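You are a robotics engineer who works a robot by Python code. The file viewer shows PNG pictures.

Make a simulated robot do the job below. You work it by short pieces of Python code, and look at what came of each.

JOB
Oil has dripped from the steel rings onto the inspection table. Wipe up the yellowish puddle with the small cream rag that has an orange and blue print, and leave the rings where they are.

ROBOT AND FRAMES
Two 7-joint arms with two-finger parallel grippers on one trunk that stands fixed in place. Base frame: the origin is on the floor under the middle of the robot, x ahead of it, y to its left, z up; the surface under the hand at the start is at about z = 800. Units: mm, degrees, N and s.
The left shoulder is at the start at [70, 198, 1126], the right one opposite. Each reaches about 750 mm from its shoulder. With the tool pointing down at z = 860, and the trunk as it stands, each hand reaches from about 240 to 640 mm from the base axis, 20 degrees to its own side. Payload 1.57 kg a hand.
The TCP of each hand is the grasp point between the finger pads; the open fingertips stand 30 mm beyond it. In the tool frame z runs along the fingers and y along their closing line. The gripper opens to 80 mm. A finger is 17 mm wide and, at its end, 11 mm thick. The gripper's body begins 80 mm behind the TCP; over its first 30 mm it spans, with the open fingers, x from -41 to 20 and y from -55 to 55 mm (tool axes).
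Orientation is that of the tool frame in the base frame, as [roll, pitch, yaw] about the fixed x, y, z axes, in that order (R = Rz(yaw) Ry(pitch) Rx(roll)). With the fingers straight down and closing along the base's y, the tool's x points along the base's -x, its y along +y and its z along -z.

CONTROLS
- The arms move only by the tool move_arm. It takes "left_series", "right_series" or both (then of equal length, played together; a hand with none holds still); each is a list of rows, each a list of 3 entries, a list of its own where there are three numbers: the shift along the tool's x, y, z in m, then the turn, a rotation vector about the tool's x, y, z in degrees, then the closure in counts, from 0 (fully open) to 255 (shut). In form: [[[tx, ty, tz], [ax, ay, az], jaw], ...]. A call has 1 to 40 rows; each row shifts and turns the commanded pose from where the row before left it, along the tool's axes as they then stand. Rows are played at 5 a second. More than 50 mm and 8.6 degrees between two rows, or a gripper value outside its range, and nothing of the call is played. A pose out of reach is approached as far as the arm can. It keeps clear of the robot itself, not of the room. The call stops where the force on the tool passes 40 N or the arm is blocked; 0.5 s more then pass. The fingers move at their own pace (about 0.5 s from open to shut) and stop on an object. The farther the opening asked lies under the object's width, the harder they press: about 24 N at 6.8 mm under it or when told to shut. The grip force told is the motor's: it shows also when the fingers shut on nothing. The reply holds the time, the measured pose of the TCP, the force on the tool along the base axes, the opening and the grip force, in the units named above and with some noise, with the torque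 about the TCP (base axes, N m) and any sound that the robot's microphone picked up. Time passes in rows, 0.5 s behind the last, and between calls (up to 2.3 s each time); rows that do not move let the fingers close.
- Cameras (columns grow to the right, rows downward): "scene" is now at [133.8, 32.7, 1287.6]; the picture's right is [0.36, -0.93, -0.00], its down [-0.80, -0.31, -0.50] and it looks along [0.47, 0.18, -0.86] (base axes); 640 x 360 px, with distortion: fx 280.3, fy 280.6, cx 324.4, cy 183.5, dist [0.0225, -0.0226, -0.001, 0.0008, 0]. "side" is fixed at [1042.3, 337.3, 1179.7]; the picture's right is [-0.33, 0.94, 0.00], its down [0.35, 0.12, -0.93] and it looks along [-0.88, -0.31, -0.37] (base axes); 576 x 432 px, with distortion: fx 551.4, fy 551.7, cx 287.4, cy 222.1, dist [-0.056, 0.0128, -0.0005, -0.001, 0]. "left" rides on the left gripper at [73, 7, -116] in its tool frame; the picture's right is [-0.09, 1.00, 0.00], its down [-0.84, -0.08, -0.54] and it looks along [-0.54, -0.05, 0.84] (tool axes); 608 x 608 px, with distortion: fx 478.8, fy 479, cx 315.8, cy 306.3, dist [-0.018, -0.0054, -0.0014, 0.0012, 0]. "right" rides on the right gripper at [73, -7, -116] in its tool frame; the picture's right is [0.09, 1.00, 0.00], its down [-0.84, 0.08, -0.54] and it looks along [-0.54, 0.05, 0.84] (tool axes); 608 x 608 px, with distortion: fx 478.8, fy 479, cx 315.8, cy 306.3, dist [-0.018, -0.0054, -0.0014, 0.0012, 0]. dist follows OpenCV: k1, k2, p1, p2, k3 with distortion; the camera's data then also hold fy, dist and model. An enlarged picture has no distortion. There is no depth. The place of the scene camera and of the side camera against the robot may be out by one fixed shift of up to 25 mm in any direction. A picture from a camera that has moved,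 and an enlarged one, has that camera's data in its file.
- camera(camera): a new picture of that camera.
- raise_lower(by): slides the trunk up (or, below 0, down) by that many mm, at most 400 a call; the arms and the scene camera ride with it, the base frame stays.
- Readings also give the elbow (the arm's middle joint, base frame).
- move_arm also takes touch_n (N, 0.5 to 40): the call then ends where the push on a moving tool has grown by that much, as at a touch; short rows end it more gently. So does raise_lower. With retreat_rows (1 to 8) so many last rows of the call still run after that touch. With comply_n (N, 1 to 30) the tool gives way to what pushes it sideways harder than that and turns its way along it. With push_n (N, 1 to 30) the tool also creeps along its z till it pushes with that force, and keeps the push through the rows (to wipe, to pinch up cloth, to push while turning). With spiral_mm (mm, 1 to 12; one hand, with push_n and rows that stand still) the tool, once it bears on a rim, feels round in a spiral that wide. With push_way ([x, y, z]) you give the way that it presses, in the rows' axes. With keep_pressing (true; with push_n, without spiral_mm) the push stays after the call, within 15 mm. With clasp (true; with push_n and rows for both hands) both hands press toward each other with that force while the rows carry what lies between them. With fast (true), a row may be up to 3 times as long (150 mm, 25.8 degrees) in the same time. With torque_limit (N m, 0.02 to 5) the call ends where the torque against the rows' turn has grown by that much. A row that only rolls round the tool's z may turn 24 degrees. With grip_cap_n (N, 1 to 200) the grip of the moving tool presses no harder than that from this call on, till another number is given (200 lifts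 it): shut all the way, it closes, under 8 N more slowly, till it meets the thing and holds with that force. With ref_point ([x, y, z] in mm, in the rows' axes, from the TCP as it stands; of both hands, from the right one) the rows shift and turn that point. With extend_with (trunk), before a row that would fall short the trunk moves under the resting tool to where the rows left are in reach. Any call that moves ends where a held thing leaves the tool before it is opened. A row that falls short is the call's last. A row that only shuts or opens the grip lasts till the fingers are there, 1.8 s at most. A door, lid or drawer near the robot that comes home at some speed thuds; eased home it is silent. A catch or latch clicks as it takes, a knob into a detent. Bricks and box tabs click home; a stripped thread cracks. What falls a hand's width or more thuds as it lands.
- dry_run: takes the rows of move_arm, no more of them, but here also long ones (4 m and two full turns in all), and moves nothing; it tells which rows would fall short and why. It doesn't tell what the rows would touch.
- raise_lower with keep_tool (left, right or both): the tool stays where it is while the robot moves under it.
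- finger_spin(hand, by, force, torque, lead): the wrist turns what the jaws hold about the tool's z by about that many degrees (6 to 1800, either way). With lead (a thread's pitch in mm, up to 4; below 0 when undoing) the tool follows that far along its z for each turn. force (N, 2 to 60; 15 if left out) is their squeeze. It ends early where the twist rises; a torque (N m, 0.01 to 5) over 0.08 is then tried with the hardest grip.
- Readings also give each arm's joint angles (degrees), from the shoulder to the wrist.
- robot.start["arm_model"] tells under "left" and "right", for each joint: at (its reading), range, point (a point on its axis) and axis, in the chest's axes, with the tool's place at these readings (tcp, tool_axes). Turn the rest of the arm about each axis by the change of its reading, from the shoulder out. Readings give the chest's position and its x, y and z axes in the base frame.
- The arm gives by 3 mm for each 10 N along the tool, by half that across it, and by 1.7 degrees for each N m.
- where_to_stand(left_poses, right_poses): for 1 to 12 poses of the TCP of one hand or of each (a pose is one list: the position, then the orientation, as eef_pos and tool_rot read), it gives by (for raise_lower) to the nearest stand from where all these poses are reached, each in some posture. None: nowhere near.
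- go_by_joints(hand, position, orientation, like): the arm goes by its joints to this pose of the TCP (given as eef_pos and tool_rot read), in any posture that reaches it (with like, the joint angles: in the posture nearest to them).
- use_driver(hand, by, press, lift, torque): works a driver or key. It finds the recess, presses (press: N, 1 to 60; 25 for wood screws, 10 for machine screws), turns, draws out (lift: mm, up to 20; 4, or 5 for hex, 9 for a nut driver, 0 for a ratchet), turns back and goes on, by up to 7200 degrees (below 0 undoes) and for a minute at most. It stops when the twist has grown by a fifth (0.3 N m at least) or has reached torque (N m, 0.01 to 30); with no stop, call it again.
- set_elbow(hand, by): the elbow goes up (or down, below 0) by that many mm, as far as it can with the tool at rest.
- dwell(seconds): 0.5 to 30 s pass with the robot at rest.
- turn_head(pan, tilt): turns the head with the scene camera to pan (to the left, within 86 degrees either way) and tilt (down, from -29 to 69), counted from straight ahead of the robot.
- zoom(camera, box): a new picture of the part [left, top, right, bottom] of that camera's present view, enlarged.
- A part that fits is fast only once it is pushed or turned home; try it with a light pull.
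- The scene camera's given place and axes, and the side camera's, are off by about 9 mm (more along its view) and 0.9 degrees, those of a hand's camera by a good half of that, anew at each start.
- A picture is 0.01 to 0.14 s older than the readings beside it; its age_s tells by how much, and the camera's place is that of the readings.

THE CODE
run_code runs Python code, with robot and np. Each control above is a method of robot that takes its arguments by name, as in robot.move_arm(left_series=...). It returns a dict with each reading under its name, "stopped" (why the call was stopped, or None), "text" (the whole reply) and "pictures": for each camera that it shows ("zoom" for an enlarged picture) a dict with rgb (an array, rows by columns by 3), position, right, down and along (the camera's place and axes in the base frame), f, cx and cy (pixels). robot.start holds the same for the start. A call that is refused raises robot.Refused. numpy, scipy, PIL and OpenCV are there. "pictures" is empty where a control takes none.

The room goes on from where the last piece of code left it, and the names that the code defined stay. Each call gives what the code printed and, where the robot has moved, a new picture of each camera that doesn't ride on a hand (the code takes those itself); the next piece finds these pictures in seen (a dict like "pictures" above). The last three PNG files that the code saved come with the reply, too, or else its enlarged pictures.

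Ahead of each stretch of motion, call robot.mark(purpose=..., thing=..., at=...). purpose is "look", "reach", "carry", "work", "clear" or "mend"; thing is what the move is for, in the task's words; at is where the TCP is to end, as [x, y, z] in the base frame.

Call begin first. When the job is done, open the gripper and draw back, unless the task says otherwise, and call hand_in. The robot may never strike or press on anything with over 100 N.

Request:
begin()

```text
The code runs in /workdir/runs/start0.
clock: 0.0
left_eef_pos: [388.1, 335.9, 1027.6]
left_tool_rot: [-180.0, 0.0, -180.0]
left_contact_force: [-0.1, 0.3, 0.0]
left_wrist_torque: [0.0, 0.03, -0.02]
left_opening: 80.4
left_grasp_force: 0.1
left_joint angles: [59.7, 79.1, -34.1, 121.1, 99.0, -115.0, 41.3]
left_elbow: [135.9, 442.2, 1115.6]
right_eef_pos: [529.3, -75.2, 1017.8]
right_tool_rot: [-179.9, 0.0, -180.0]
right_contact_force: [-0.4, -0.3, -0.7]
right_wrist_torque: [-0.01, 0.0, -0.03]
right_opening: 79.8
right_grasp_force: 0.0
right_joint angles: [83.5, 17.6, -60.8, 79.6, 77.9, -115.3, 57.7]
right_elbow: [314.5, -248.7, 1110.0]
trunk travel left (down, up): [-700.0, 240.0]
chest position: [2.7, 2.4, 1125.5]
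chest axes: [[1.0, -0.0002, -0.0027], [0.0002, 1.0, -0.001], [0.0027, 0.001, 1.0]]
head pan, tilt: [21.4, 59.6]
at 0 s; pictures: scene, side
```

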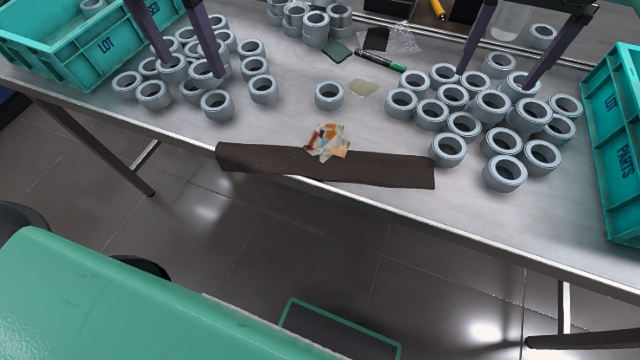

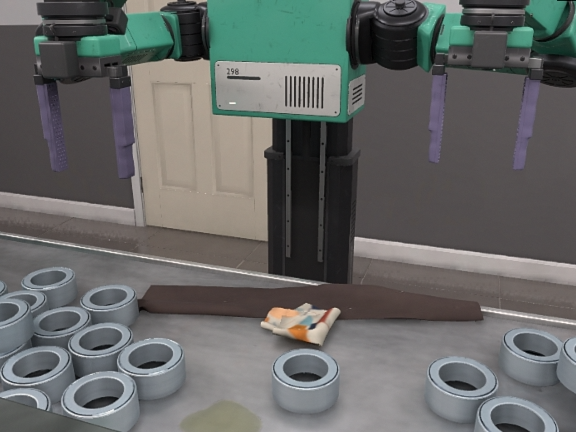

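```python
from PIL import Image
import cv2
print(robot.start.keys())
print(robot.start['arm_model'])
def save(p,name):
    Image.fromarray(p['rgb']).save(name)
z1=robot.zoom(camera='scene',box=[270,50,430,190])['pictures']['zoom']
z2=robot.zoom(camera='side',box=[160,270,376,432])['pictures']['zoom']
for z in (z1,z2):
    print({k:v for k,v in z.items() if k!='rgb'}, z['rgb'].shape)
```

```text
dict_keys(['stopped', 'text', 'clock', 'left_eef_pos', 'left_tool_rot', 'left_contact_force', 'left_wrist_torque', 'left_opening', 'left_grasp_force', 'left_joint angles', 'left_elbow', 'right_eef_pos', 'right_tool_rot', 'right_contact_force', 'right_wrist_torque', 'right_opening', 'right_grasp_force', 'right_joint angles', 'right_elbow', 'trunk travel left (down, up)', 'chest position', 'chest axes', 'head pan, tilt', 'pictures', 'arm_model'])
{'left': {'at': [59.67, 79.05, -34.11, 121.1, 99.02, -114.98, 41.29], 'range': [[-66.0, 170.0], [-23.0, 147.0], [-147.0, 147.0], [2.0, 144.0], [-164.0, 164.0], [-115.0, 115.0], [-172.0, 172.0]], 'point': [[67.0, 132.4, 0.6], [67.0, 197.2, 0.7], [79.3, 270.8, -6.4], [132.8, 439.6, -10.7], [211.4, 406.8, 32.1], [381.0, 333.8, 114.6], [381.3, 333.9, 59.6]], 'axis': [[0.0, -1.0, -0.001], [0.5026, -0.0009, 0.8645], [-0.1642, -0.9819, 0.0945], [0.4208, -0.1563, -0.8936], [-0.6792, 0.5987, -0.4246], [-0.6599, -0.7513, -0.0039], [-0.0045, -0.0012, 1.0]], 'slides': [False, False, False, False, False, False, False], 'tcp': [382.0, 334.1, -95.4], 'tool_axes': [[-1.0, 0.0001, -0.0045], [0.0001, 1.0, 0.0012], [0.0045, 0.0012, -1.0]]}, 'right': {'at': [83.53, 17.59, -60.78, 79.63, 77.88, -115.34, 57.66], 'range': [[-66.0, 170.0], [-23.0, 147.0], [-147.0, 147.0], [2.0, 144.0], [-164.0, 164.0], [-115.0, 115.0], [-172.0, 172.0]], 'point': [[67.0, -134.6, 0.4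], [67.0, -199.5, 0.3], [138.0, -222.1, -7.6], [312.4, -251.8, -13.3], [380.7, -194.6, 20.8], [522.5, -77.2, 104.6], [522.8, -77.2, 49.6]], 'axis': [[0.0, -1.0, -0.001], [-0.1101, 0.001, -0.9939], [0.9475, -0.302, -0.1052], [-0.0505, -0.4662, 0.8832], [0.4812, 0.7636, 0.4306], [0.845, -0.5347, 0.0038], [0.0048, 0.0004, -1.0]], 'slides': [False, False, False, False, False, False, False], 'tcp': [523.5, -77.1, -105.4], 'tool_axes': [[-1.0, -0.0003, -0.0048], [-0.0003, 1.0, 0.0004], [0.0048, 0.0004, -1.0]]}}
{'position': array([ 133.8,   32.7, 1287.6]), 'right': array([ 3.639e-01, -9.314e-01, -1.000e-04]), 'down': array([-0.8048, -0.3144, -0.5034]), 'along': array([ 0.4688,  0.1832, -0.8641]), 'f': 721.8, 'cx': 254.4, 'cy': 341.5, 'age_s': 0.017} (358, 640, 3)
{'position': array([1042.3,  337.3, 1179.7]), 'right': array([-0.3322,  0.9432,  0.    ]), 'down': array([ 0.3462,  0.1219, -0.9302]), 'along': array([-0.8774, -0.309 , -0.367 ]), 'f': 1455.0, 'cx': 339.4, 'cy': -125.5, 'age_s': 0.118} (435, 576, 3)
at 0 s; pictures: 002_zoom.png, 003_zoom.png
```

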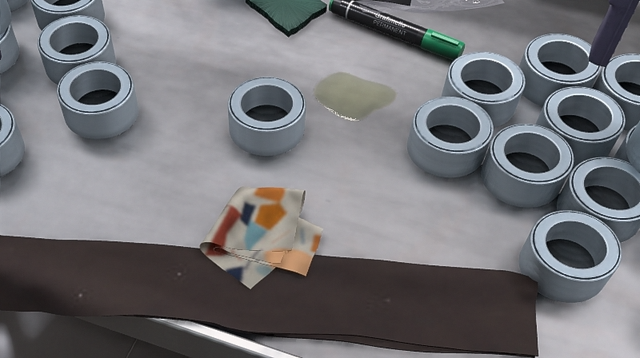

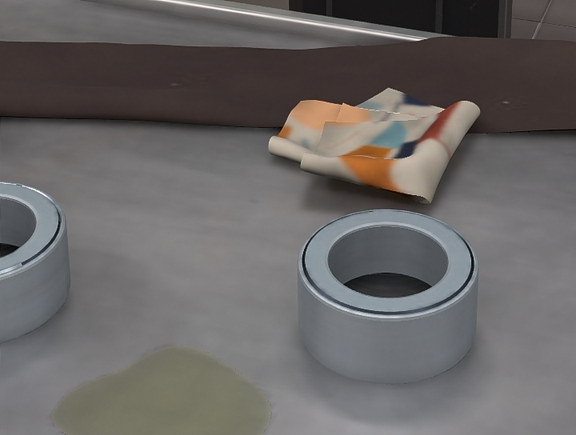

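```python
z3=robot.zoom(camera='scene',box=[275,112,382,172])['pictures']['zoom']
z4=robot.zoom(camera='side',box=[252,288,348,360])['pictures']['zoom']
cr=robot.camera(camera='right')['pictures']['right']
cl=robot.camera(camera='left')['pictures']['left']
for z in (z3,z4,cr,cl):
    print({k:v for k,v in z.items() if k!='rgb'}, z['rgb'].shape)
save(z3,'a.png');save(z4,'b.png')
Image.fromarray(np.hstack([cl['rgb'],cr['rgb']])).save('c.png')
```

```text
{'position': array([ 133.8,   32.7, 1287.6]), 'right': array([ 3.639e-01, -9.314e-01, -1.000e-04]), 'down': array([-0.8048, -0.3144, -0.5034]), 'along': array([ 0.4688,  0.1832, -0.8641]), 'f': 1677.2, 'cx': 295.5, 'cy': 426.6, 'age_s': 0.017} (358, 640, 3)
{'position': array([1042.3,  337.3, 1179.7]), 'right': array([-0.3322,  0.9432,  0.    ]), 'down': array([ 0.3462,  0.1219, -0.9302]), 'along': array([-0.8774, -0.309 , -0.367 ]), 'f': 3292.4, 'cx': 212.0, 'cy': -392.8, 'age_s': 0.118} (435, 576, 3)
{'position': array([ 457.4,  -81.6, 1132.5]), 'right': array([-9.180e-02,  9.957e-01, -7.000e-04]), 'down': array([0.8365, 0.0775, 0.5425]), 'along': array([ 0.5403,  0.0493, -0.8401]), 'f': 478.8, 'cx': 315.8, 'cy': 306.3, 'fy': 479.0, 'dist': array([-0.018 , -0.0054, -0.0014,  0.0012,  0.    ]), 'model': 'radial', 'age_s': 0.02} (608, 608, 3)
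{'position': array([ 315.5,  341.2, 1145.3]), 'right': array([ 9.250e-02,  9.957e-01, -6.000e-04]), 'down': array([ 0.8365, -0.0773,  0.5425]), 'along': array([ 0.5401, -0.0507, -0.84  ]), 'f': 478.8, 'cx': 315.8, 'cy': 306.3, 'fy': 479.0, 'dist': array([-0.018 , -0.0054, -0.0014,  0.0012,  0.    ]), 'model': 'radial', 'age_s': 0.031} (608, 608, 3)
at 0 s; pictures: a.png, b.png, c.png
```

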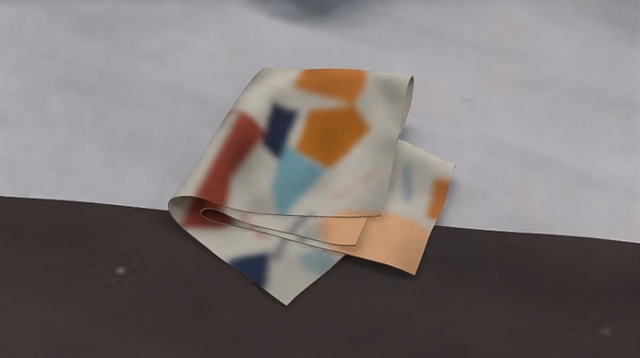

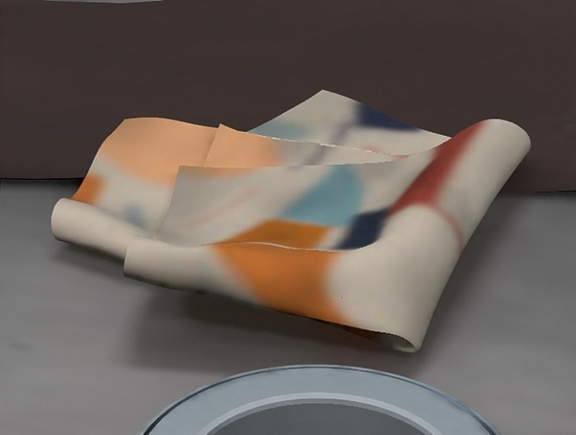

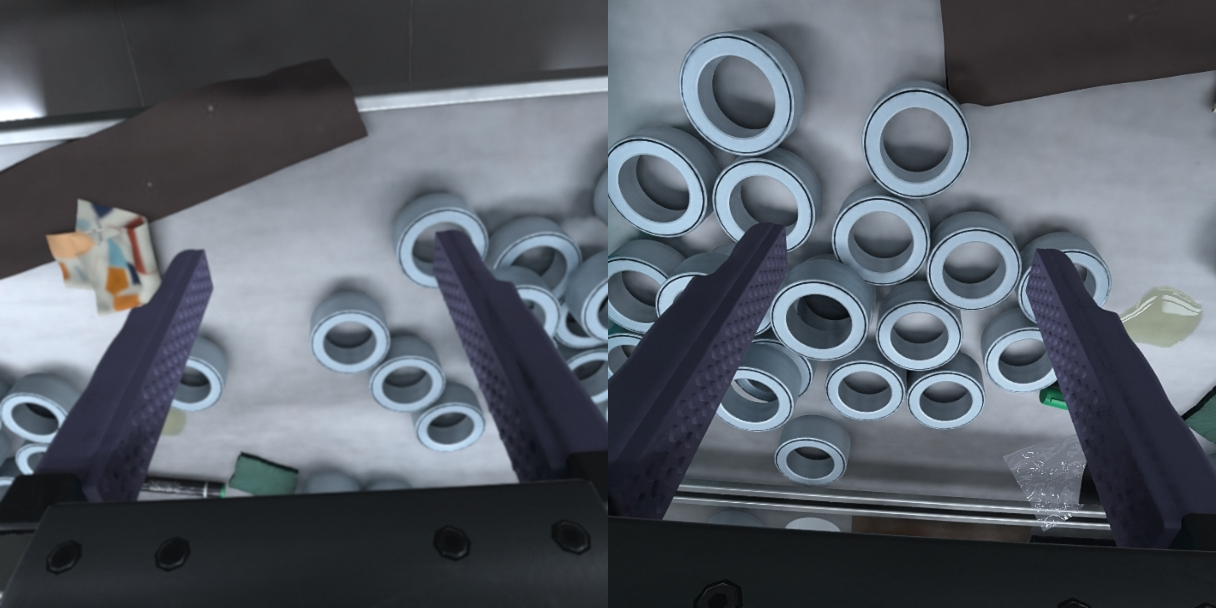

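```python
def ray(c,u,v):
    if 'dist' in c:
        K=np.array([[c['f'],0,c['cx']],[0,c.get('fy',c['f']),c['cy']],[0,0,1]])
        x,y=cv2.undistortPoints(np.array([[[u,v]]],float),K,np.array(c['dist']))[0,0]
    else:
        x=(u-c['cx'])/c['f'];y=(v-c['cy'])/c['f']
    d=np.array(c['along'])+x*np.array(c['right'])+y*np.array(c['down'])
    return np.array(c['position'],float),d/np.linalg.norm(d)
def onz(c,u,v,z):
    o,d=ray(c,u,v);return o+d*(z-o[2])/d[2]
def tri(obs):
    A=np.zeros((3,3));b=np.zeros(3);rs=[]
    for c,u,v in obs:
        o,d=ray(c,u,v);M=np.eye(3)-np.outer(d,d);A+=M;b+=M@o;rs.append((o,M))
    p=np.linalg.solve(A,b)
    return p.round(1),[round(np.linalg.norm(M@(p-o)),1) for o,M in rs]
def proj(c,p):
    q=np.array(p,float)-c['position'];x=q@c['right'];y=q@c['down'];z=q@c['along']
    if 'dist' in c:
        K=np.array([[c['f'],0,c['cx']],[0,c.get('fy',c['f']),c['cy']],[0,0,1]])
        return cv2.projectPoints(np.array([[x,y,z]]),np.zeros(3),np.zeros(3),K,np.array(c['dist']))[0][0,0]
    return np.array([c['cx']+c['f']*x/z,c['cy']+c['f']*y/z])
print('A',tri([(z3,287,304),(z4,323,91)]),tri([(z3,287,304),(cl,79,199)]),tri([(z4,323,91),(cl,79,199)]))
print('B',tri([(z3,415,274),(z4,125,119)]),tri([(z3,415,274),(cl,47,235)]),tri([(z4,125,119),(cl,47,235)]))
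print('C',tri([(z3,381,215),(z4,179,167)]))
print('D',tri([(z3,358,245),(z4,220,124)]))
print('E',tri([(z3,455,166),(z4,55,210)]))
print('F',tri([(z3,412,77),(z4,127,250)]))
print('G',tri([(z3,265,68),(z4,415,345)]))
print('H',tri([(z3,170,205),(z4,527,130)]))
print('lone ring top',tri([(z1,267,103),(z2,388,261)]))
print('puddle',onz(z1,355,97,800),onz(z2,162,402,800),onz(cr,1163-608,318,800), tri([(z1,355,97),(z2,162,402),(cr,555,318)]))
zl=robot.zoom(camera='left',box=[20,170,200,350])['pictures']['zoom']
zr=robot.zoom(camera='right',box=[428,220,608,420])['pictures']['zoom']
zs=robot.zoom(camera='scene',box=[300,35,440,125])['pictures']['zoom']
```

```text
A (array([434.8, 151.3, 814.9]), [np.float64(2.0), np.float64(2.0)]) (array([427.4, 154.9, 813.8]), [np.float64(6.7), np.float64(6.7)]) (array([424. , 149.6, 805.9]), [np.float64(4.2), np.float64(4.2)])
B (array([462. , 114.9, 815.6]), [np.float64(1.8), np.float64(1.8)]) (array([454.3, 118.6, 812.8]), [np.float64(7.8), np.float64(7.8)]) (array([450.4, 112.6, 805.3]), [np.float64(5.0), np.float64(5.0)])
C (array([480. , 133.9, 817.8]), [np.float64(1.8), np.float64(1.8)])
D (array([463.5, 136.8, 819.6]), [np.float64(1.5), np.float64(1.5)])
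E (array([508.1, 116.8, 820.2]), [np.float64(1.4), np.float64(1.4)])
F (array([532.5, 142. , 830.9]), [np.float64(1.5), np.float64(1.5)])
G (array([527.2, 197.7, 818.6]), [np.float64(0.8), np.float64(0.8)])
H (array([452.2, 201.6, 824.8]), [np.float64(2.0), np.float64(2.0)])
lone ring top (array([605.8, 204.1, 843.5]), [np.float64(1.1), np.float64(1.1)])
puddle [690.67358873 145.10065304 800.        ] [658.7466508  132.52248141 800.        ] [664.50891506 139.6333237  800.        ] (array([667.2, 138.4, 810.4]), [np.float64(8.2), np.float64(1.7), np.float64(8.2)])
at 0 s; pictures: 008_zoom.png, 009_zoom.png, 010_zoom.png
```

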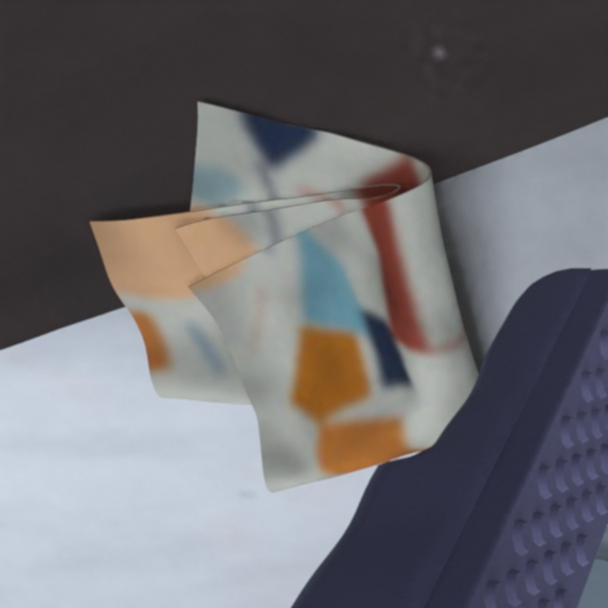

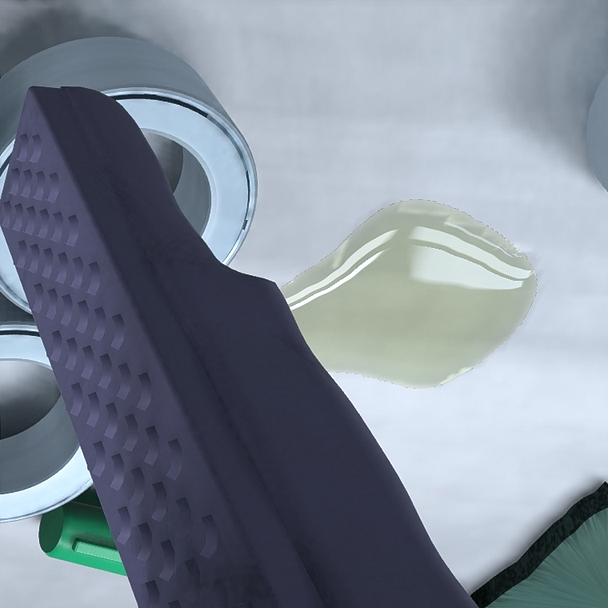

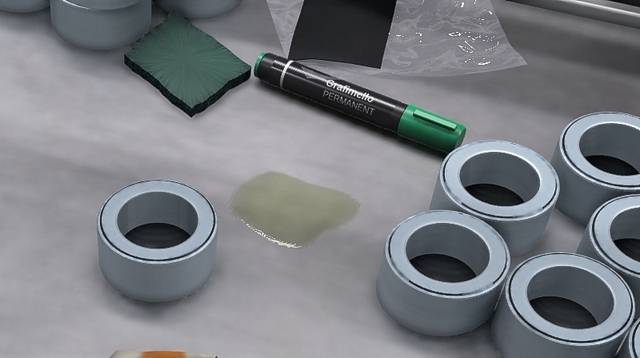

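```python
f1=robot.zoom(camera='side',box=[20,110,150,207])['pictures']['zoom']
f2=robot.zoom(camera='side',box=[415,105,545,202])['pictures']['zoom']
f3=robot.zoom(camera='scene',box=[140,35,247,95])['pictures']['zoom']
f4=robot.zoom(camera='scene',box=[440,45,547,105])['pictures']['zoom']
a=f1['rgb'].copy();b=f2['rgb'].copy();c=f3['rgb'].copy();d=f4['rgb'].copy()
L=np.array(robot.start['left_eef_pos']);Rr=np.array(robot.start['right_eef_pos'])
for im,cam,P in((a,f1,Rr),(b,f2,L),(c,f3,L),(d,f4,Rr)):
    for s in(-1,1):
        u=proj(cam,P+[0,s*45.5,-30]);print(u)
        cv2.circle(im,tuple(np.round(u).astype(int)),3,(255,0,0),-1)
Image.fromarray(np.hstack([a,b])).save('a.png')
Image.fromarray(np.hstack([c,d])).save('b.png')
sc=robot.camera(camera='scene')['pictures']['scene']
sd=robot.camera(camera='side')['pictures']['side']
zw=robot.zoom(camera='scene',box=[180,10,500,200])['pictures']['zoom']
Image.fromarray(zw['rgb']).resize((1280,716),Image.LANCZOS).save('c.png')
```

```text
[229.50068771 297.63528662]
[510.47829303 330.57598186]
[ 75.74848946 289.08964359]
[429.30384471 320.92657274]
[507.60709122 321.58331131]
[201.87552842 232.31802085]
[470.2295933  343.36628056]
[ 96.56151217 250.80677439]
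at 0 s; pictures: a.png, b.png, c.png
```

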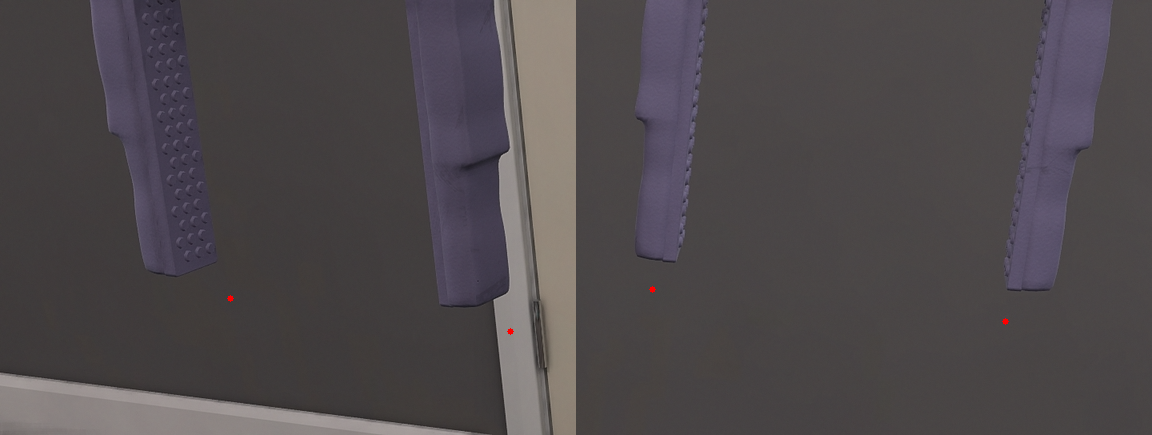

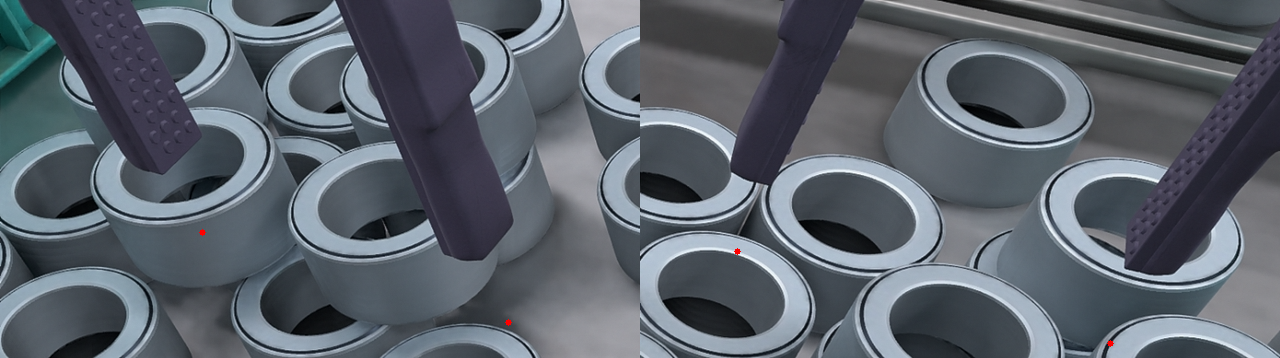

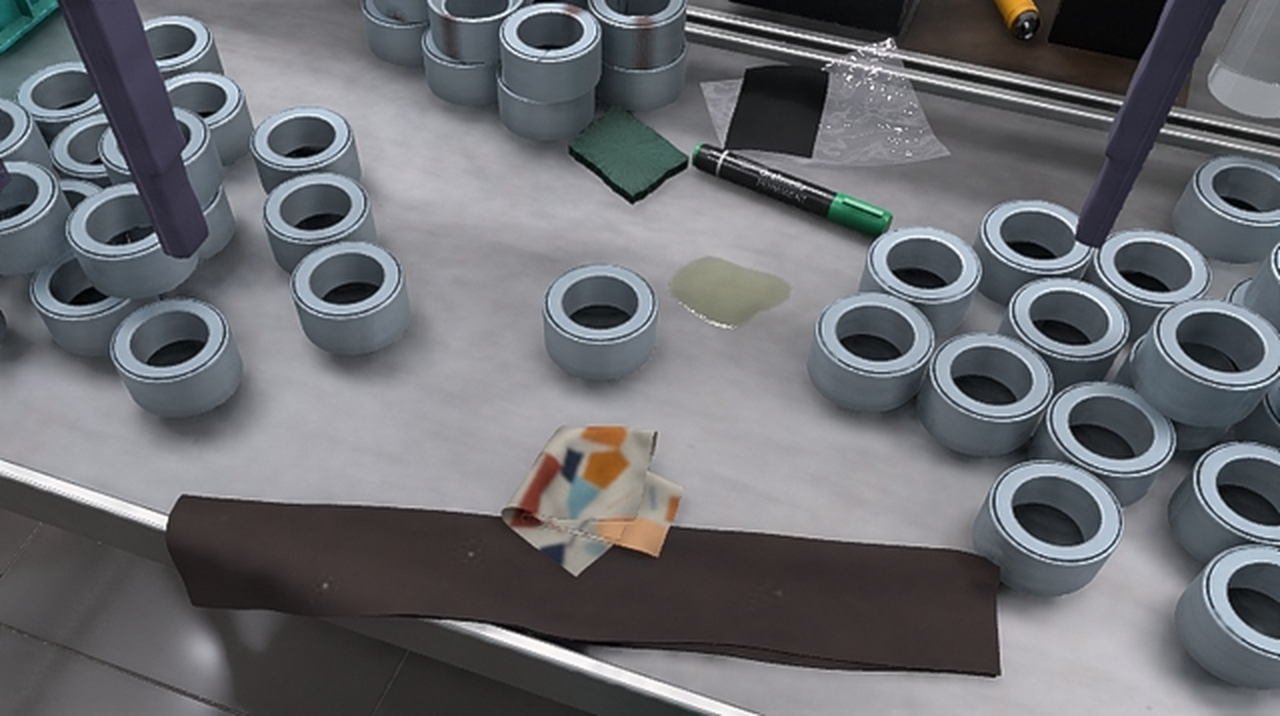

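```python
from scipy.optimize import least_squares
from scipy.spatial.transform import Rotation as Rot
def corr(c,p):
    # p: shift (mm) and turn (deg) in the camera's own axes
    A=np.array([c['right'],c['down'],c['along']],float).T
    B=A@Rot.from_rotvec(np.radians(p[3:6])).as_matrix()
    d=dict(c);d['position']=np.array(c['position'])+A@p[:3];d['right'],d['down'],d['along']=B.T
    return d
def Rm(rpy): return Rot.from_euler('xyz',rpy,degrees=True).as_matrix()
RL=Rm(robot.start['left_tool_rot']);RR=Rm(robot.start['right_tool_rot'])
known=[(1,f1,181,268,Rr+[0,-45.5,-30]),(1,f1,474,299,Rr+[0,45.5,-30]),(1,f2,81,259,L+[0,-45.5,-30]),(1,f2,454,288,L+[0,45.5,-30]),
(0,f3,478,241,L+[0,-45.5,-30]),(0,f3,165,151,L+[0,45.5,-30]),(0,f4,509,253,Rr+[0,-45.5,-30]),(0,f4,118,163,Rr+[0,45.5,-30]),
(2,cl,204,250,L+RL@[8.5,-40,30]),(2,cl,213,287,L+RL@[-8.5,-40,30]),(2,cl,436,232,L+RL@[8.5,40,30]),(2,cl,435,267,L+RL@[-8.5,40,30]),
(3,cr,177,225,Rr+RR@[8.5,-40,30]),(3,cr,181,262,Rr+RR@[-8.5,-40,30]),(3,cr,428,249,Rr+RR@[8.5,40,30]),(3,cr,419,286,Rr+RR@[-8.5,40,30])]
W=lambda u,v:(0,zw,u/2-.25,v/2-.25)
pts={'A':[(0,z3,287,304),(1,z4,323,91),(2,zl,198,101)],'B':[(0,z3,415,274),(1,z4,125,119),(2,zl,91,222)],
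'C':[(0,z3,381,215),(1,z4,179,167),(2,zl,190,286)],'D':[(0,z3,358,245),(1,z4,220,124),(2,zl,177,228)],
'F':[(0,z3,412,77),(1,z4,127,250),(2,zl,270,490)],'E':[(0,z3,455,166),(1,z4,55,210),(2,zl,159,396)],
'r0':[W(600,300),(1,z2,388,261)],
'rL1':[W(347,276),(2,cl,350,341),(1,sd,463,376)],'rL2':[W(317,204),(2,cl,407,384),(1,sd,517,418)],'rL3':[W(303,136),(2,cl,449,426)],'rL4':[W(170,335),(2,cl,442,248),(1,sd,533,343)],
'rR1':[W(873,330),(3,cr,458,283),(1,sd,150,356)],'rR2':[W(922,261),(3,cr,419,360),(1,sd,100,393)],'rR3':[W(991,373),(3,cr,366,268),(1,sd,100,338)],
'rR4':[W(1110,423),(3,cr,273,241),(1,sd,62,321)],'rR5':[W(1055,506),(3,cr,308,142),(1,sd,108,297)],'rR6':[W(1068,317),(3,cr,311,335),(1,sd,37,363)],
'rR7':[W(1035,234),(3,cr,338,399)],'rR8':[W(1151,266),(3,cr,257,389)],'rR9':[W(1245,186),(3,cr,203,459)],
's1':[(0,z3,120,270),(2,zl,439,52),(1,z2,506,102)],'s2':[W(779,593),(3,cr,523,17),(1,z2,175,85)]}
names=list(pts)
x0=np.concatenate([np.zeros(24)]+[tri([o[1:] for o in pts[n]])[0] for n in names]+[[838]])
def res(x):
    P=x[:24].reshape(4,6);r=[]
    for i,s in enumerate([(18,1),(18,1),(5,.5),(5,.5)]):
        r+=list(P[i,:3]/s[0])+list(P[i,3:]/s[1])
    def e(i,c,u,v,p,s):
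        o,d=ray(corr(c,P[i]),u,v);q=p-o;return list((q-d*(q@d))/s)
    for i,c,u,v,p in known:r+=e(i,c,u,v,p,1.0)
    for k,n in enumerate(names):
        p=x[24+3*k:27+3*k]
        for i,c,u,v in pts[n]:r+=e(i,c,u,v,p,1.0)
        if n[0]=='r':r.append((p[2]-x[-1])/.5)
    return np.array(r)
s=least_squares(res,x0,loss='soft_l1');CP=s.x[:24].reshape(4,6)
np.set_printoptions(precision=1,suppress=True)
print(CP,s.x[-1],np.abs(s.fun).max(),s.fun.std())
PT={n:s.x[24+3*k:27+3*k] for k,n in enumerate(names)}
for n in names:print(n,PT[n])
S=lambda c:corr(c,CP[0]);D=lambda c:corr(c,CP[1]);CL=lambda c:corr(c,CP[2]);CR=lambda c:corr(c,CP[3])
print('puddle',tri([(S(z1),355,97),(D(z2),162,402),(CR(cr),555,318)]))
print('G',tri([(S(z3),265,68),(D(z4),415,345)]));print('H',tri([(S(z3),170,205),(D(z4),527,130)]))
def ortho(c,z,x0=400,x1=820,y0=-20,y1=320,k=2):
    xs=np.arange(x1,x0,-1/k);ys=np.arange(y1,y0,-1/k)
    X,Y=np.meshgrid(xs,ys,indexing='ij');Q=np.stack([X,Y,np.full_like(X,z)],-1)-c['position']
    x=Q@c['right']/(Q@c['along']);y=Q@c['down']/(Q@c['along'])
    if 'dist' in c:
        k1,k2,p1,p2,_=c['dist'];r2=x*x+y*y;g=1+k1*r2+k2*r2*r2
        x,y=x*g+2*p1*x*y+p2*(r2+2*x*x),y*g+p1*(r2+2*y*y)+2*p2*x*y
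    im=cv2.remap(c['rgb'],(c['cx']+c['f']*x).astype('f4'),(c['cy']+c.get('fy',c['f'])*y).astype('f4'),cv2.INTER_CUBIC)
    ov=im.copy()
    for gx in range(int(np.ceil(x0/50))*50,x1,50):
        r=int((x1-gx)*k);cv2.line(ov,(0,r),(im.shape[1],r),(255,255,0),1);cv2.putText(ov,str(gx),(2,r-2),0,.45,(255,0,0),1)
    for gy in range(int(np.ceil(y0/50))*50,y1,50):
        q=int((y1-gy)*k);cv2.line(ov,(q,0),(q,im.shape[0]),(255,255,0),1);cv2.putText(ov,str(gy),(q+2,12),0,.45,(255,0,0),1)
    return cv2.addWeighted(im,.5,ov,.5,0)
Image.fromarray(np.hstack([ortho(S(zw),800),ortho(CR(cr),800)])).save('a.png')
Image.fromarray(np.hstack([ortho(D(sd),800),ortho(CL(cl),800)])).save('b.png')
```

```text
[[ 2.3 10.6 12.6 -0.7 -0.2  0.3]
 [-6.   9.6 23.2  0.3  0.8  0.2]
 [ 0.8 -2.8 -7.6 -0.2 -0.3 -0.1]
 [ 2.2 -1.   3.5  0.2  0.7 -0.2]] 831.0387273037558 2.613612677592414 0.5232683163424622
A [420.9 147.5 803.4]
B [447.3 111.4 804.1]
C [465.1 129.9 806. ]
D [449.2 133.2 807.8]
F [516.8 137.1 818.6]
E [492.7 112.6 808.4]
r0 [590.2 198.4 830.9]
rL1 [554.3 346.6 830.9]
rL2 [605.1 394.2 831.3]
rL3 [662.5 434.4 831.1]
rL4 [473.7 417.9 831.2]
rR1 [621.9  42.7 830.9]
rR2 [690.4  29.7 831. ]
rR3 [613.1 -25.9 831.1]
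rR4 [598.3 -91.4 831.1]
rR5 [532.  -73.9 831. ]
rR6 [673.4 -58.7 831.1]
rR7 [738.4 -29.4 831. ]
rR8 [733.8 -98.2 831. ]
rR9 [ 827.6 -144.9  831.1]
s1 [414.4 205.4 802.9]
s2 [450.9  45.5 802.2]
puddle (array([656.5, 137.4, 803.3]), [np.float64(3.3), np.float64(2.0), np.float64(4.5)])
G (array([512. , 192.4, 805.9]), [np.float64(0.9), np.float64(0.9)])
H (array([438.5, 196.9, 812.8]), [np.float64(0.2), np.float64(0.2)])
at 0 s; pictures: a.png, b.png
```

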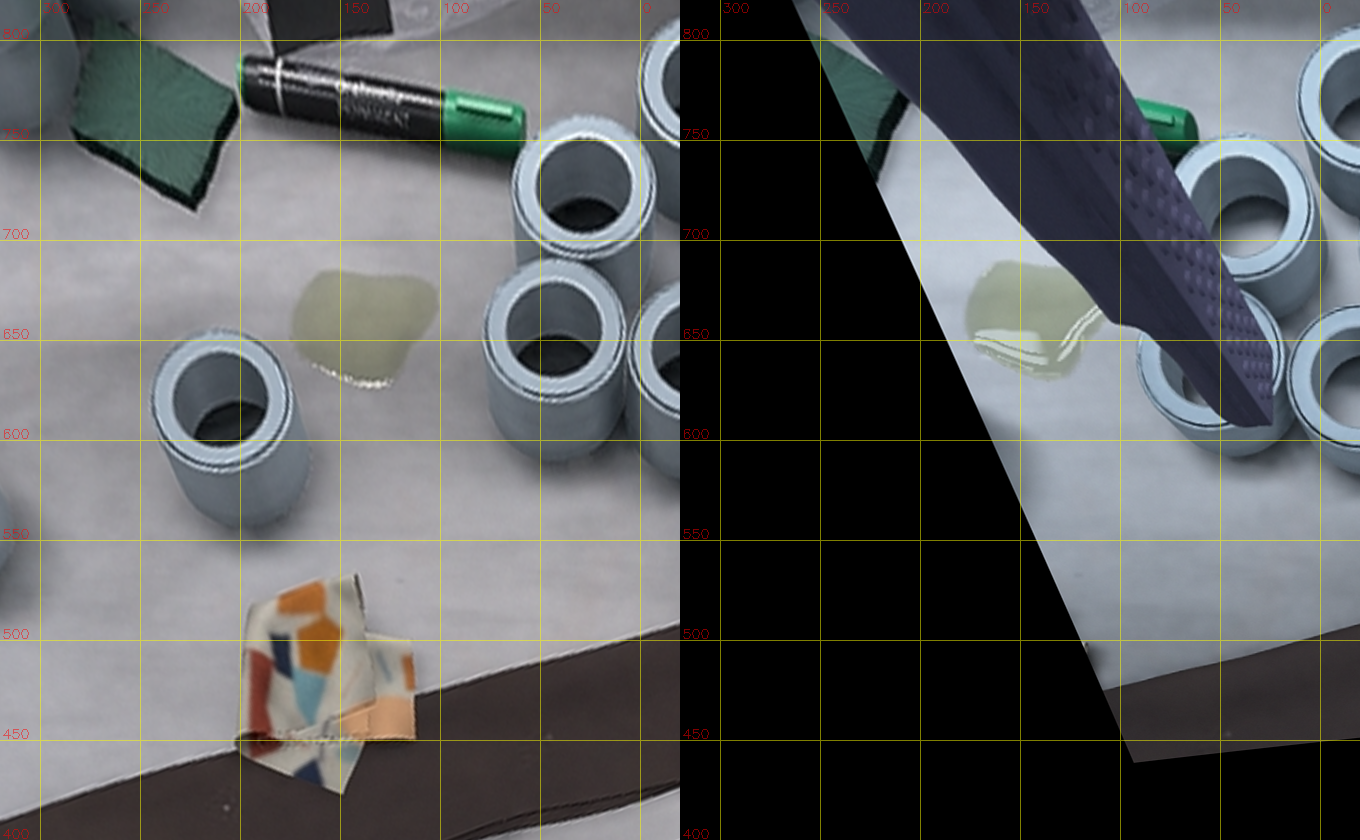

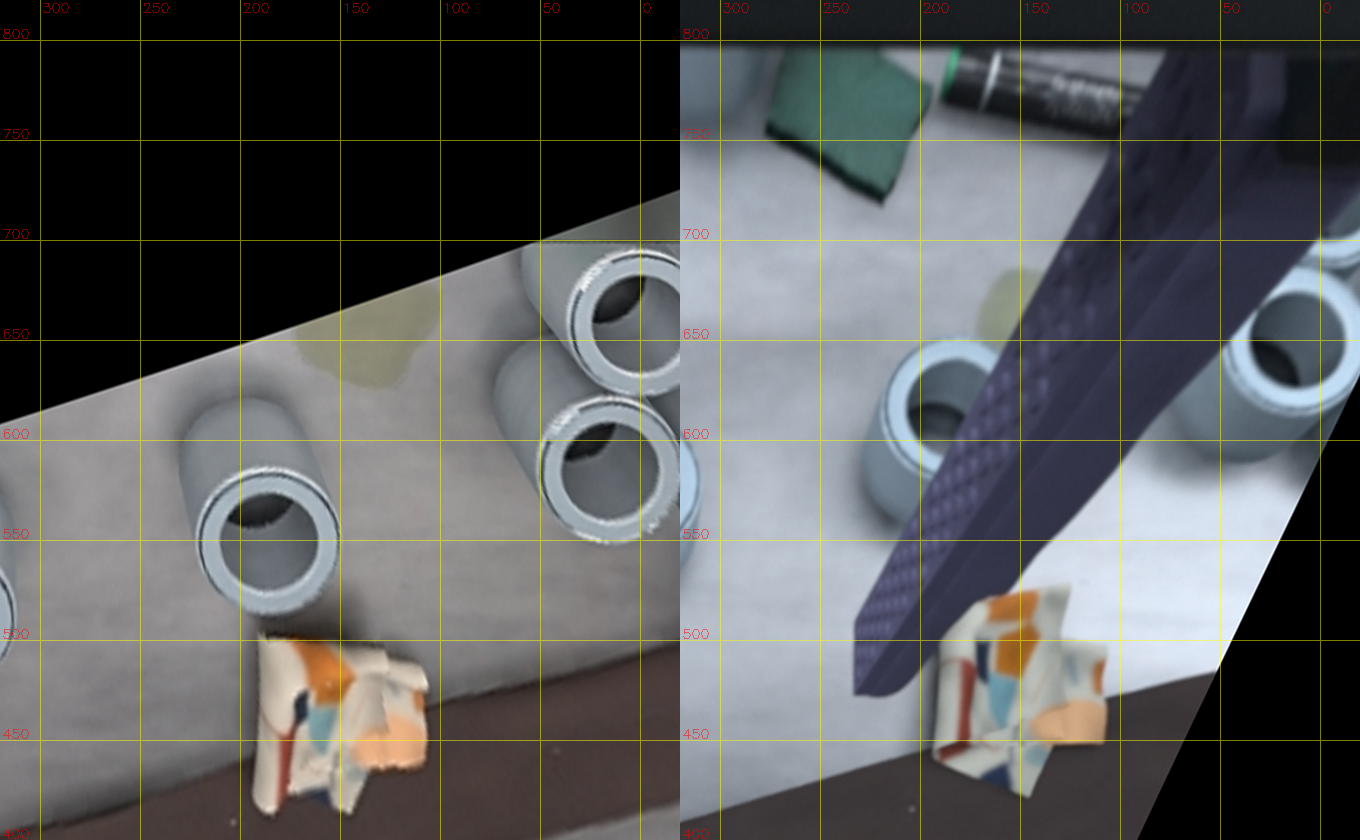

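```python
from scipy.spatial.transform import Slerp
R0=np.diag([-1.,1,-1])
def Rt(t,yaw=0): return Rot.from_euler('z',yaw,degrees=True).as_matrix()@Rot.from_euler('y',-t,degrees=True).as_matrix()@R0
def rpy(R): return list(Rot.from_matrix(R).as_euler('xyz',degrees=True))
def tcp_of(edge,R): return np.array(edge,float)-R@[8.5,0,30]
def jaw(mm): return int(round(255*(1-mm/80)))
def rows_from(p,R,poses):
    out=[]
    for q,Q,j in poses:
        out.append([[float(v) for v in R.T@(np.array(q)-p)/1000],[float(v) for v in np.degrees(Rot.from_matrix(R.T@Q).as_rotvec())],int(j)]);p=np.array(q);R=Q
    return out
for t in (20,25,30,35):
    R=Rt(t)
    E=[[482,164,850],[482,164,802],[600,130,860],[630,140,802],[660,180,802],[690,170,802],[690,100,802],[700,100,802]]
    ps=[(tcp_of(e,R),R,128) for e in E]
    print(t,R[:,2],robot.dry_run(left_series=rows_from(L,RL,ps))['text'])
    print(robot.where_to_stand(left_poses=[[float(v) for v in list(p)+rpy(R)] for p,_,_ in ps])['text'])
```

```text
20 [ 0.3  0.  -0.9] left hand would fall short: row 6, 7, 8 (row 6: the arm is stretched; short by 5.0 mm and 0.0 degrees; no clear posture reaches the last pose from here; it does with the tool turned by [0.0, -30.0, 0.0] degrees about the base axes; with extend_with the robot looks for a place from which the rows are in reach)
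by: None
25 [ 0.4  0.  -0.9] left hand would fall short: row 8 (row 8: the arm is stretched; short by 5.0 mm and 0.0 degrees; the last pose is in reach with the trunk moved by -50.0 mm; with extend_with the robot looks for a place from which the rows are in reach)
by: None
30 [ 0.5  0.  -0.9] every row is in reach
by: None
35 [ 0.6  0.  -0.8] every row is in reach
by: -100.0
at 0 s; pictures: scene, side
```

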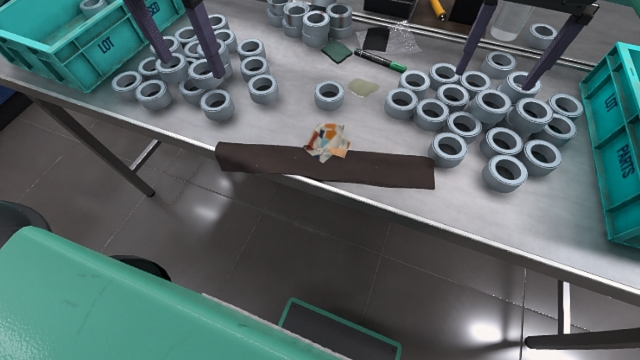

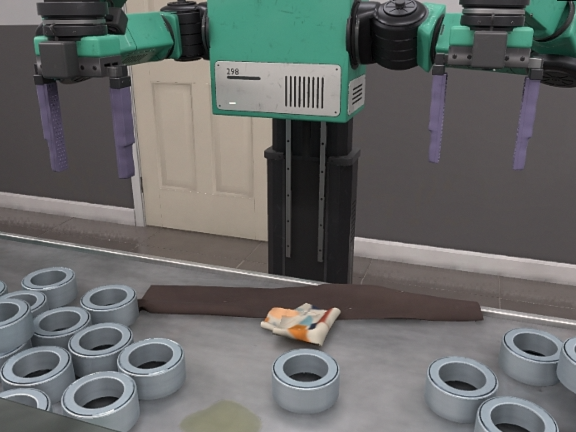

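```python
RW=Rt(30)
last=robot.start
def cur(): return np.array(last['left_eef_pos'],float),Rm(last['left_tool_rot'])
def edge():
    p,R=cur();return p+R@[8.5,0,30]
def show(r):
    print({k:r[k] for k in ('stopped','clock','left_eef_pos','left_tool_rot','left_contact_force','left_opening','left_grasp_force','left_joint angles','chest position')},'edge',edge())
def bez(P,s):
    P=[np.array(p,float) for p in P]
    while len(P)>1:P=[a*(1-s)+b*s for a,b in zip(P,P[1:])]
    return P[0]
def ease(t): return .5-.5*np.cos(np.pi*t)
def path(ctrl,R1,j0,j1,n):
    p,R=cur();sl=Slerp([0,1],Rot.from_matrix([R,R1]))
    return [(bez([p]+ctrl,ease(i/n)),sl(ease(i/n)).as_matrix(),round(j0+(j1-j0)*ease(i/n))) for i in range(1,n+1)]
def go(poses,**kw):
    global last
    p,R=cur();last=robot.move_arm(left_series=rows_from(p,R,poses),**kw);show(last);return last
T=tcp_of([482,164,835],RW)
robot.mark(purpose='reach',thing='small cream rag',at=[float(v) for v in tcp_of([482,164,803],RW)])
r=go(path([T+[-10,15,90],T],RW,0,jaw(42),14))
print(r['text'],r['pictures'].keys())
c1=robot.camera(camera='left')['pictures']['left']
q1=robot.zoom(camera='side',box=[230,255,374,363])['pictures']['zoom']
save(c1,'a.png');save(q1,'b.png');Image.fromarray(ortho(CL(c1),800)).save('c.png')
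```

```text
{'stopped': None, 'clock': 3.8, 'left_eef_pos': [473.2, 163.7, 866.0], 'left_tool_rot': [180.0, 29.8, -180.0], 'left_contact_force': [0.7, -0.7, 1.3], 'left_opening': 42.7, 'left_grasp_force': 0.0, 'left_joint angles': [40.2, 56.1, -61.7, 130.4, 33.2, -82.7, 66.8], 'chest position': [3.1, 0.7, 1126.4]} edge [480.7 163.7 835.7]
clock: 3.8
left_eef_pos: [473.2, 163.7, 866.0]
left_tool_rot: [180.0, 29.8, -180.0]
left_contact_force: [0.7, -0.7, 1.3]
left_wrist_torque: [-0.02, -0.02, 0.01]
left_opening: 42.7
left_grasp_force: 0.0
left_joint angles: [40.2, 56.1, -61.7, 130.4, 33.2, -82.7, 66.8]
left_elbow: [182.7, 392.4, 1012.6]
right_eef_pos: [529.5, -75.4, 1018.0]
right_tool_rot: [-179.9, -0.1, -180.0]
right_contact_force: [-0.4, -0.1, 0.3]
right_wrist_torque: [0.0, -0.03, 0.03]
right_opening: 79.8
right_grasp_force: 0.0
right_joint angles: [83.6, 17.5, -60.8, 79.5, 77.9, -115.4, 57.6]
right_elbow: [317.1, -249.7, 1111.8]
left joints allow a turn about the tool's z of: [250.0, -160.0]
trunk travel left (down, up): [-700.0, 240.0]
chest position: [3.1, 0.7, 1126.4]
chest axes: [[1.0, 0.0, -0.0028], [0.0, 1.0, -0.0005], [0.0028, 0.0005, 1.0]]
head pan, tilt: [21.4, 59.6] dict_keys([])
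at 4 s; pictures: scene, side, a.png, b.png, c.png
```

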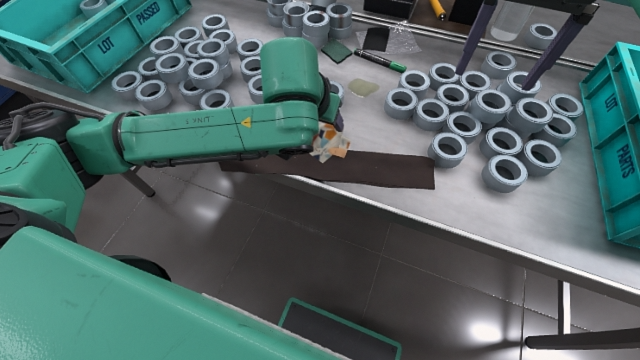

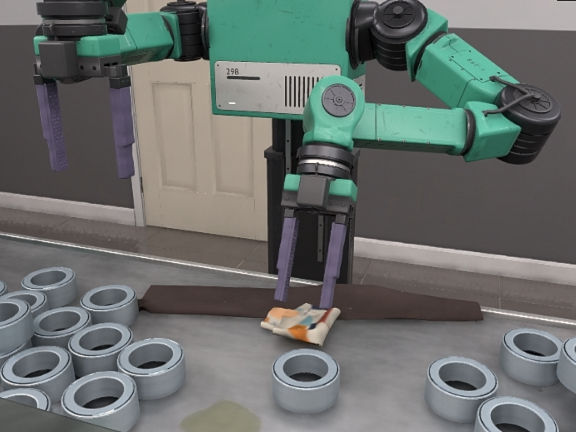

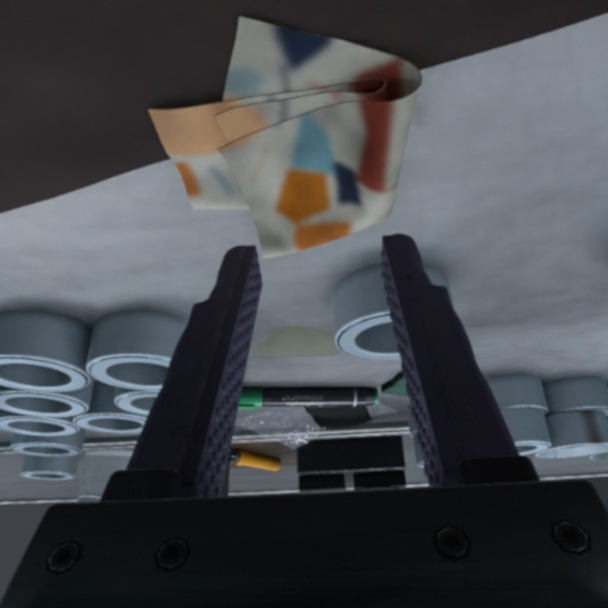

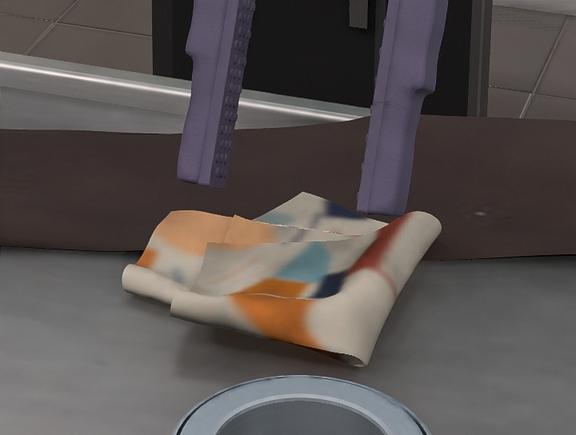

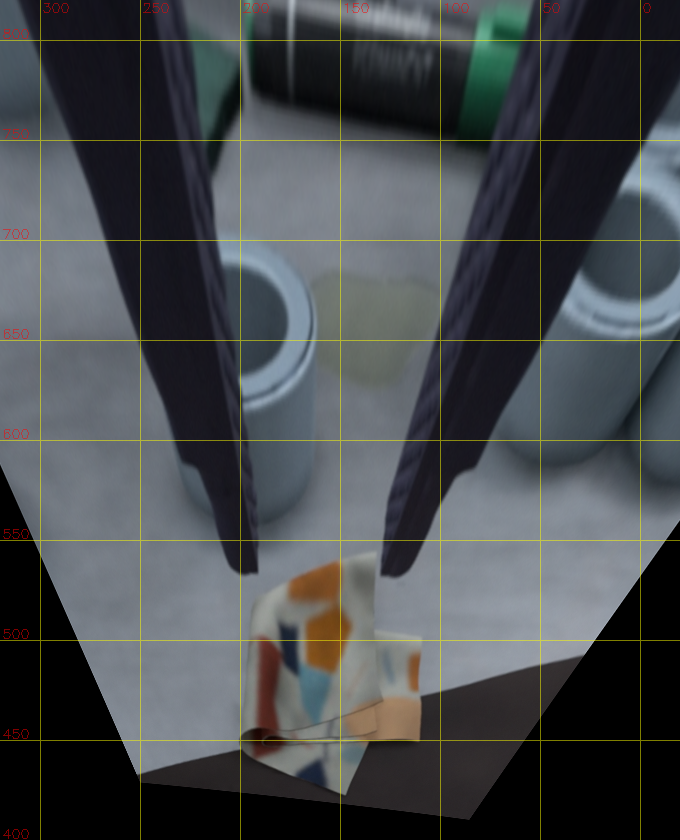

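```python
zs_=[831,826,821,816,812,809,807,805,803.5,802,800.5,799,797.5,796]
ps=[]
for i,z in enumerate(zs_):
    f=min(1,(i+1)/4)
    ps.append((tcp_of([480.7+2*f,163.7-2.5*f,z],RW),RW,jaw(37)))
r=go(ps,touch_n=3.5)
print(r['text'][:300])
def look(box=[230,270,374,378],sbox=None):
    global c1,q1,s1
    c1=robot.camera(camera='left')['pictures']['left']
    zz=robot.zoom(camera='left',box=[150,70,490,410])['pictures']['zoom']
    q1=robot.zoom(camera='side',box=box)['pictures']['zoom']
    save(zz,'a.png');save(q1,'b.png')
    if sbox:
        s1=robot.zoom(camera='scene',box=sbox)['pictures']['zoom'];save(s1,'c.png')
look()
```

```text
{'stopped': "stopped in row 13 (left hand): the force on the tool changed by as much as was asked; the commanded pose now lies on the row's line, as far along as the tool got", 'clock': 6.9, 'left_eef_pos': [474.6, 161.8, 833.0], 'left_tool_rot': [179.8, 30.2, 179.9], 'left_contact_force': [0.3, 0.9, 1.2], 'left_opening': 37.0, 'left_grasp_force': 0.1, 'left_joint angles': [36.8, 54.6, -64.4, 126.7, 27.4, -78.4, 67.6], 'chest position': [3.0, 0.6, 1126.3]} edge [482.3 161.9 802.8]
clock: 6.9
left_eef_pos: [474.6, 161.8, 833.0]
left_tool_rot: [179.8, 30.2, 179.9]
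left_contact_force: [0.3, 0.9, 1.2]
left_wrist_torque: [0.01, 0.0, -0.03]
left_opening: 37.0
left_grasp_force: 0.1
left_joint angles: [36.8, 54.6, -64.4, 126.7, 27.4, -78.4, 67.6]
left_elbow: [176.7, 389.6, 1001.6]
ri
at 7 s; pictures: scene, side, a.png, b.png
```

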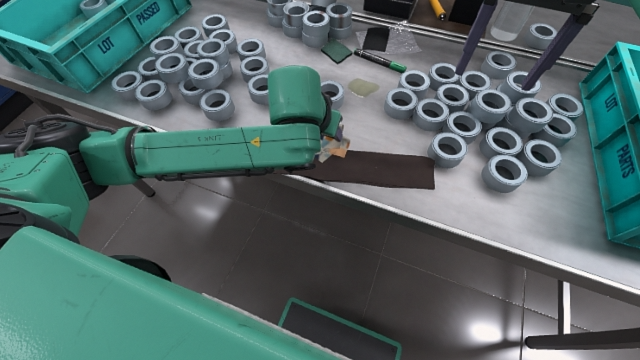

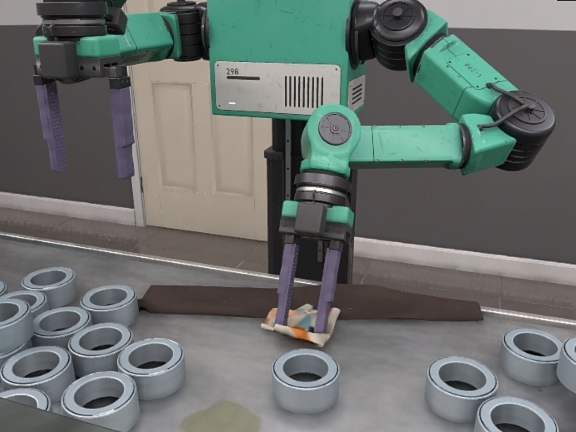

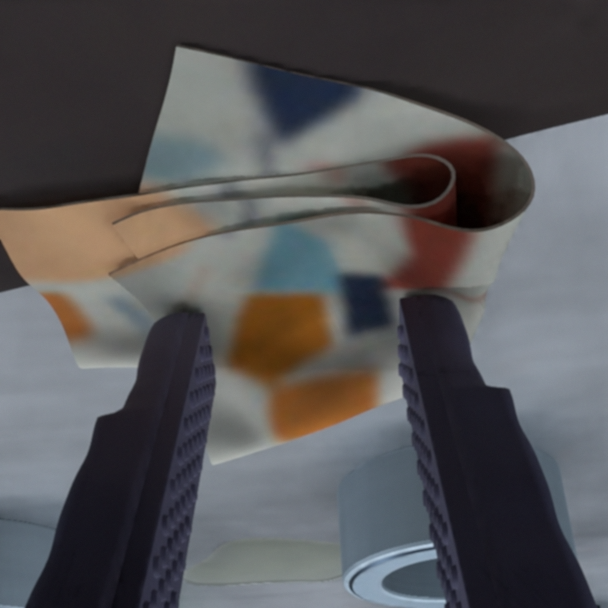

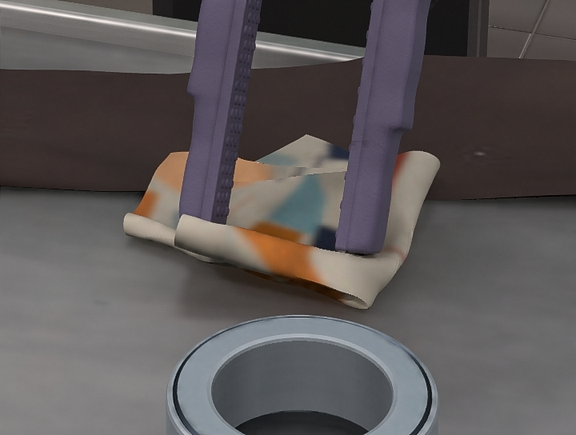

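```python
DOWN=[float(v) for v in RW.T@[0,0,-1]]
Z=[0,0,0]
js=[jaw(37),jaw(37),jaw(30),jaw(22),jaw(14),255,255,255]
last=robot.move_arm(left_series=[[Z,Z,j] for j in js],push_n=4,push_way=DOWN);show(last)
look()
```

```text
{'stopped': None, 'clock': 10.1, 'left_eef_pos': [472.6, 159.7, 834.1], 'left_tool_rot': [-179.7, 30.4, -179.9], 'left_contact_force': [0.5, 0.1, 3.7], 'left_opening': 4.4, 'left_grasp_force': 24.4, 'left_joint angles': [36.5, 54.7, -64.3, 126.8, 27.2, -77.9, 67.7], 'chest position': [3.3, 0.4, 1125.2]} edge [480.4 159.6 803.9]
at 10 s; pictures: scene, side, a.png, b.png
```

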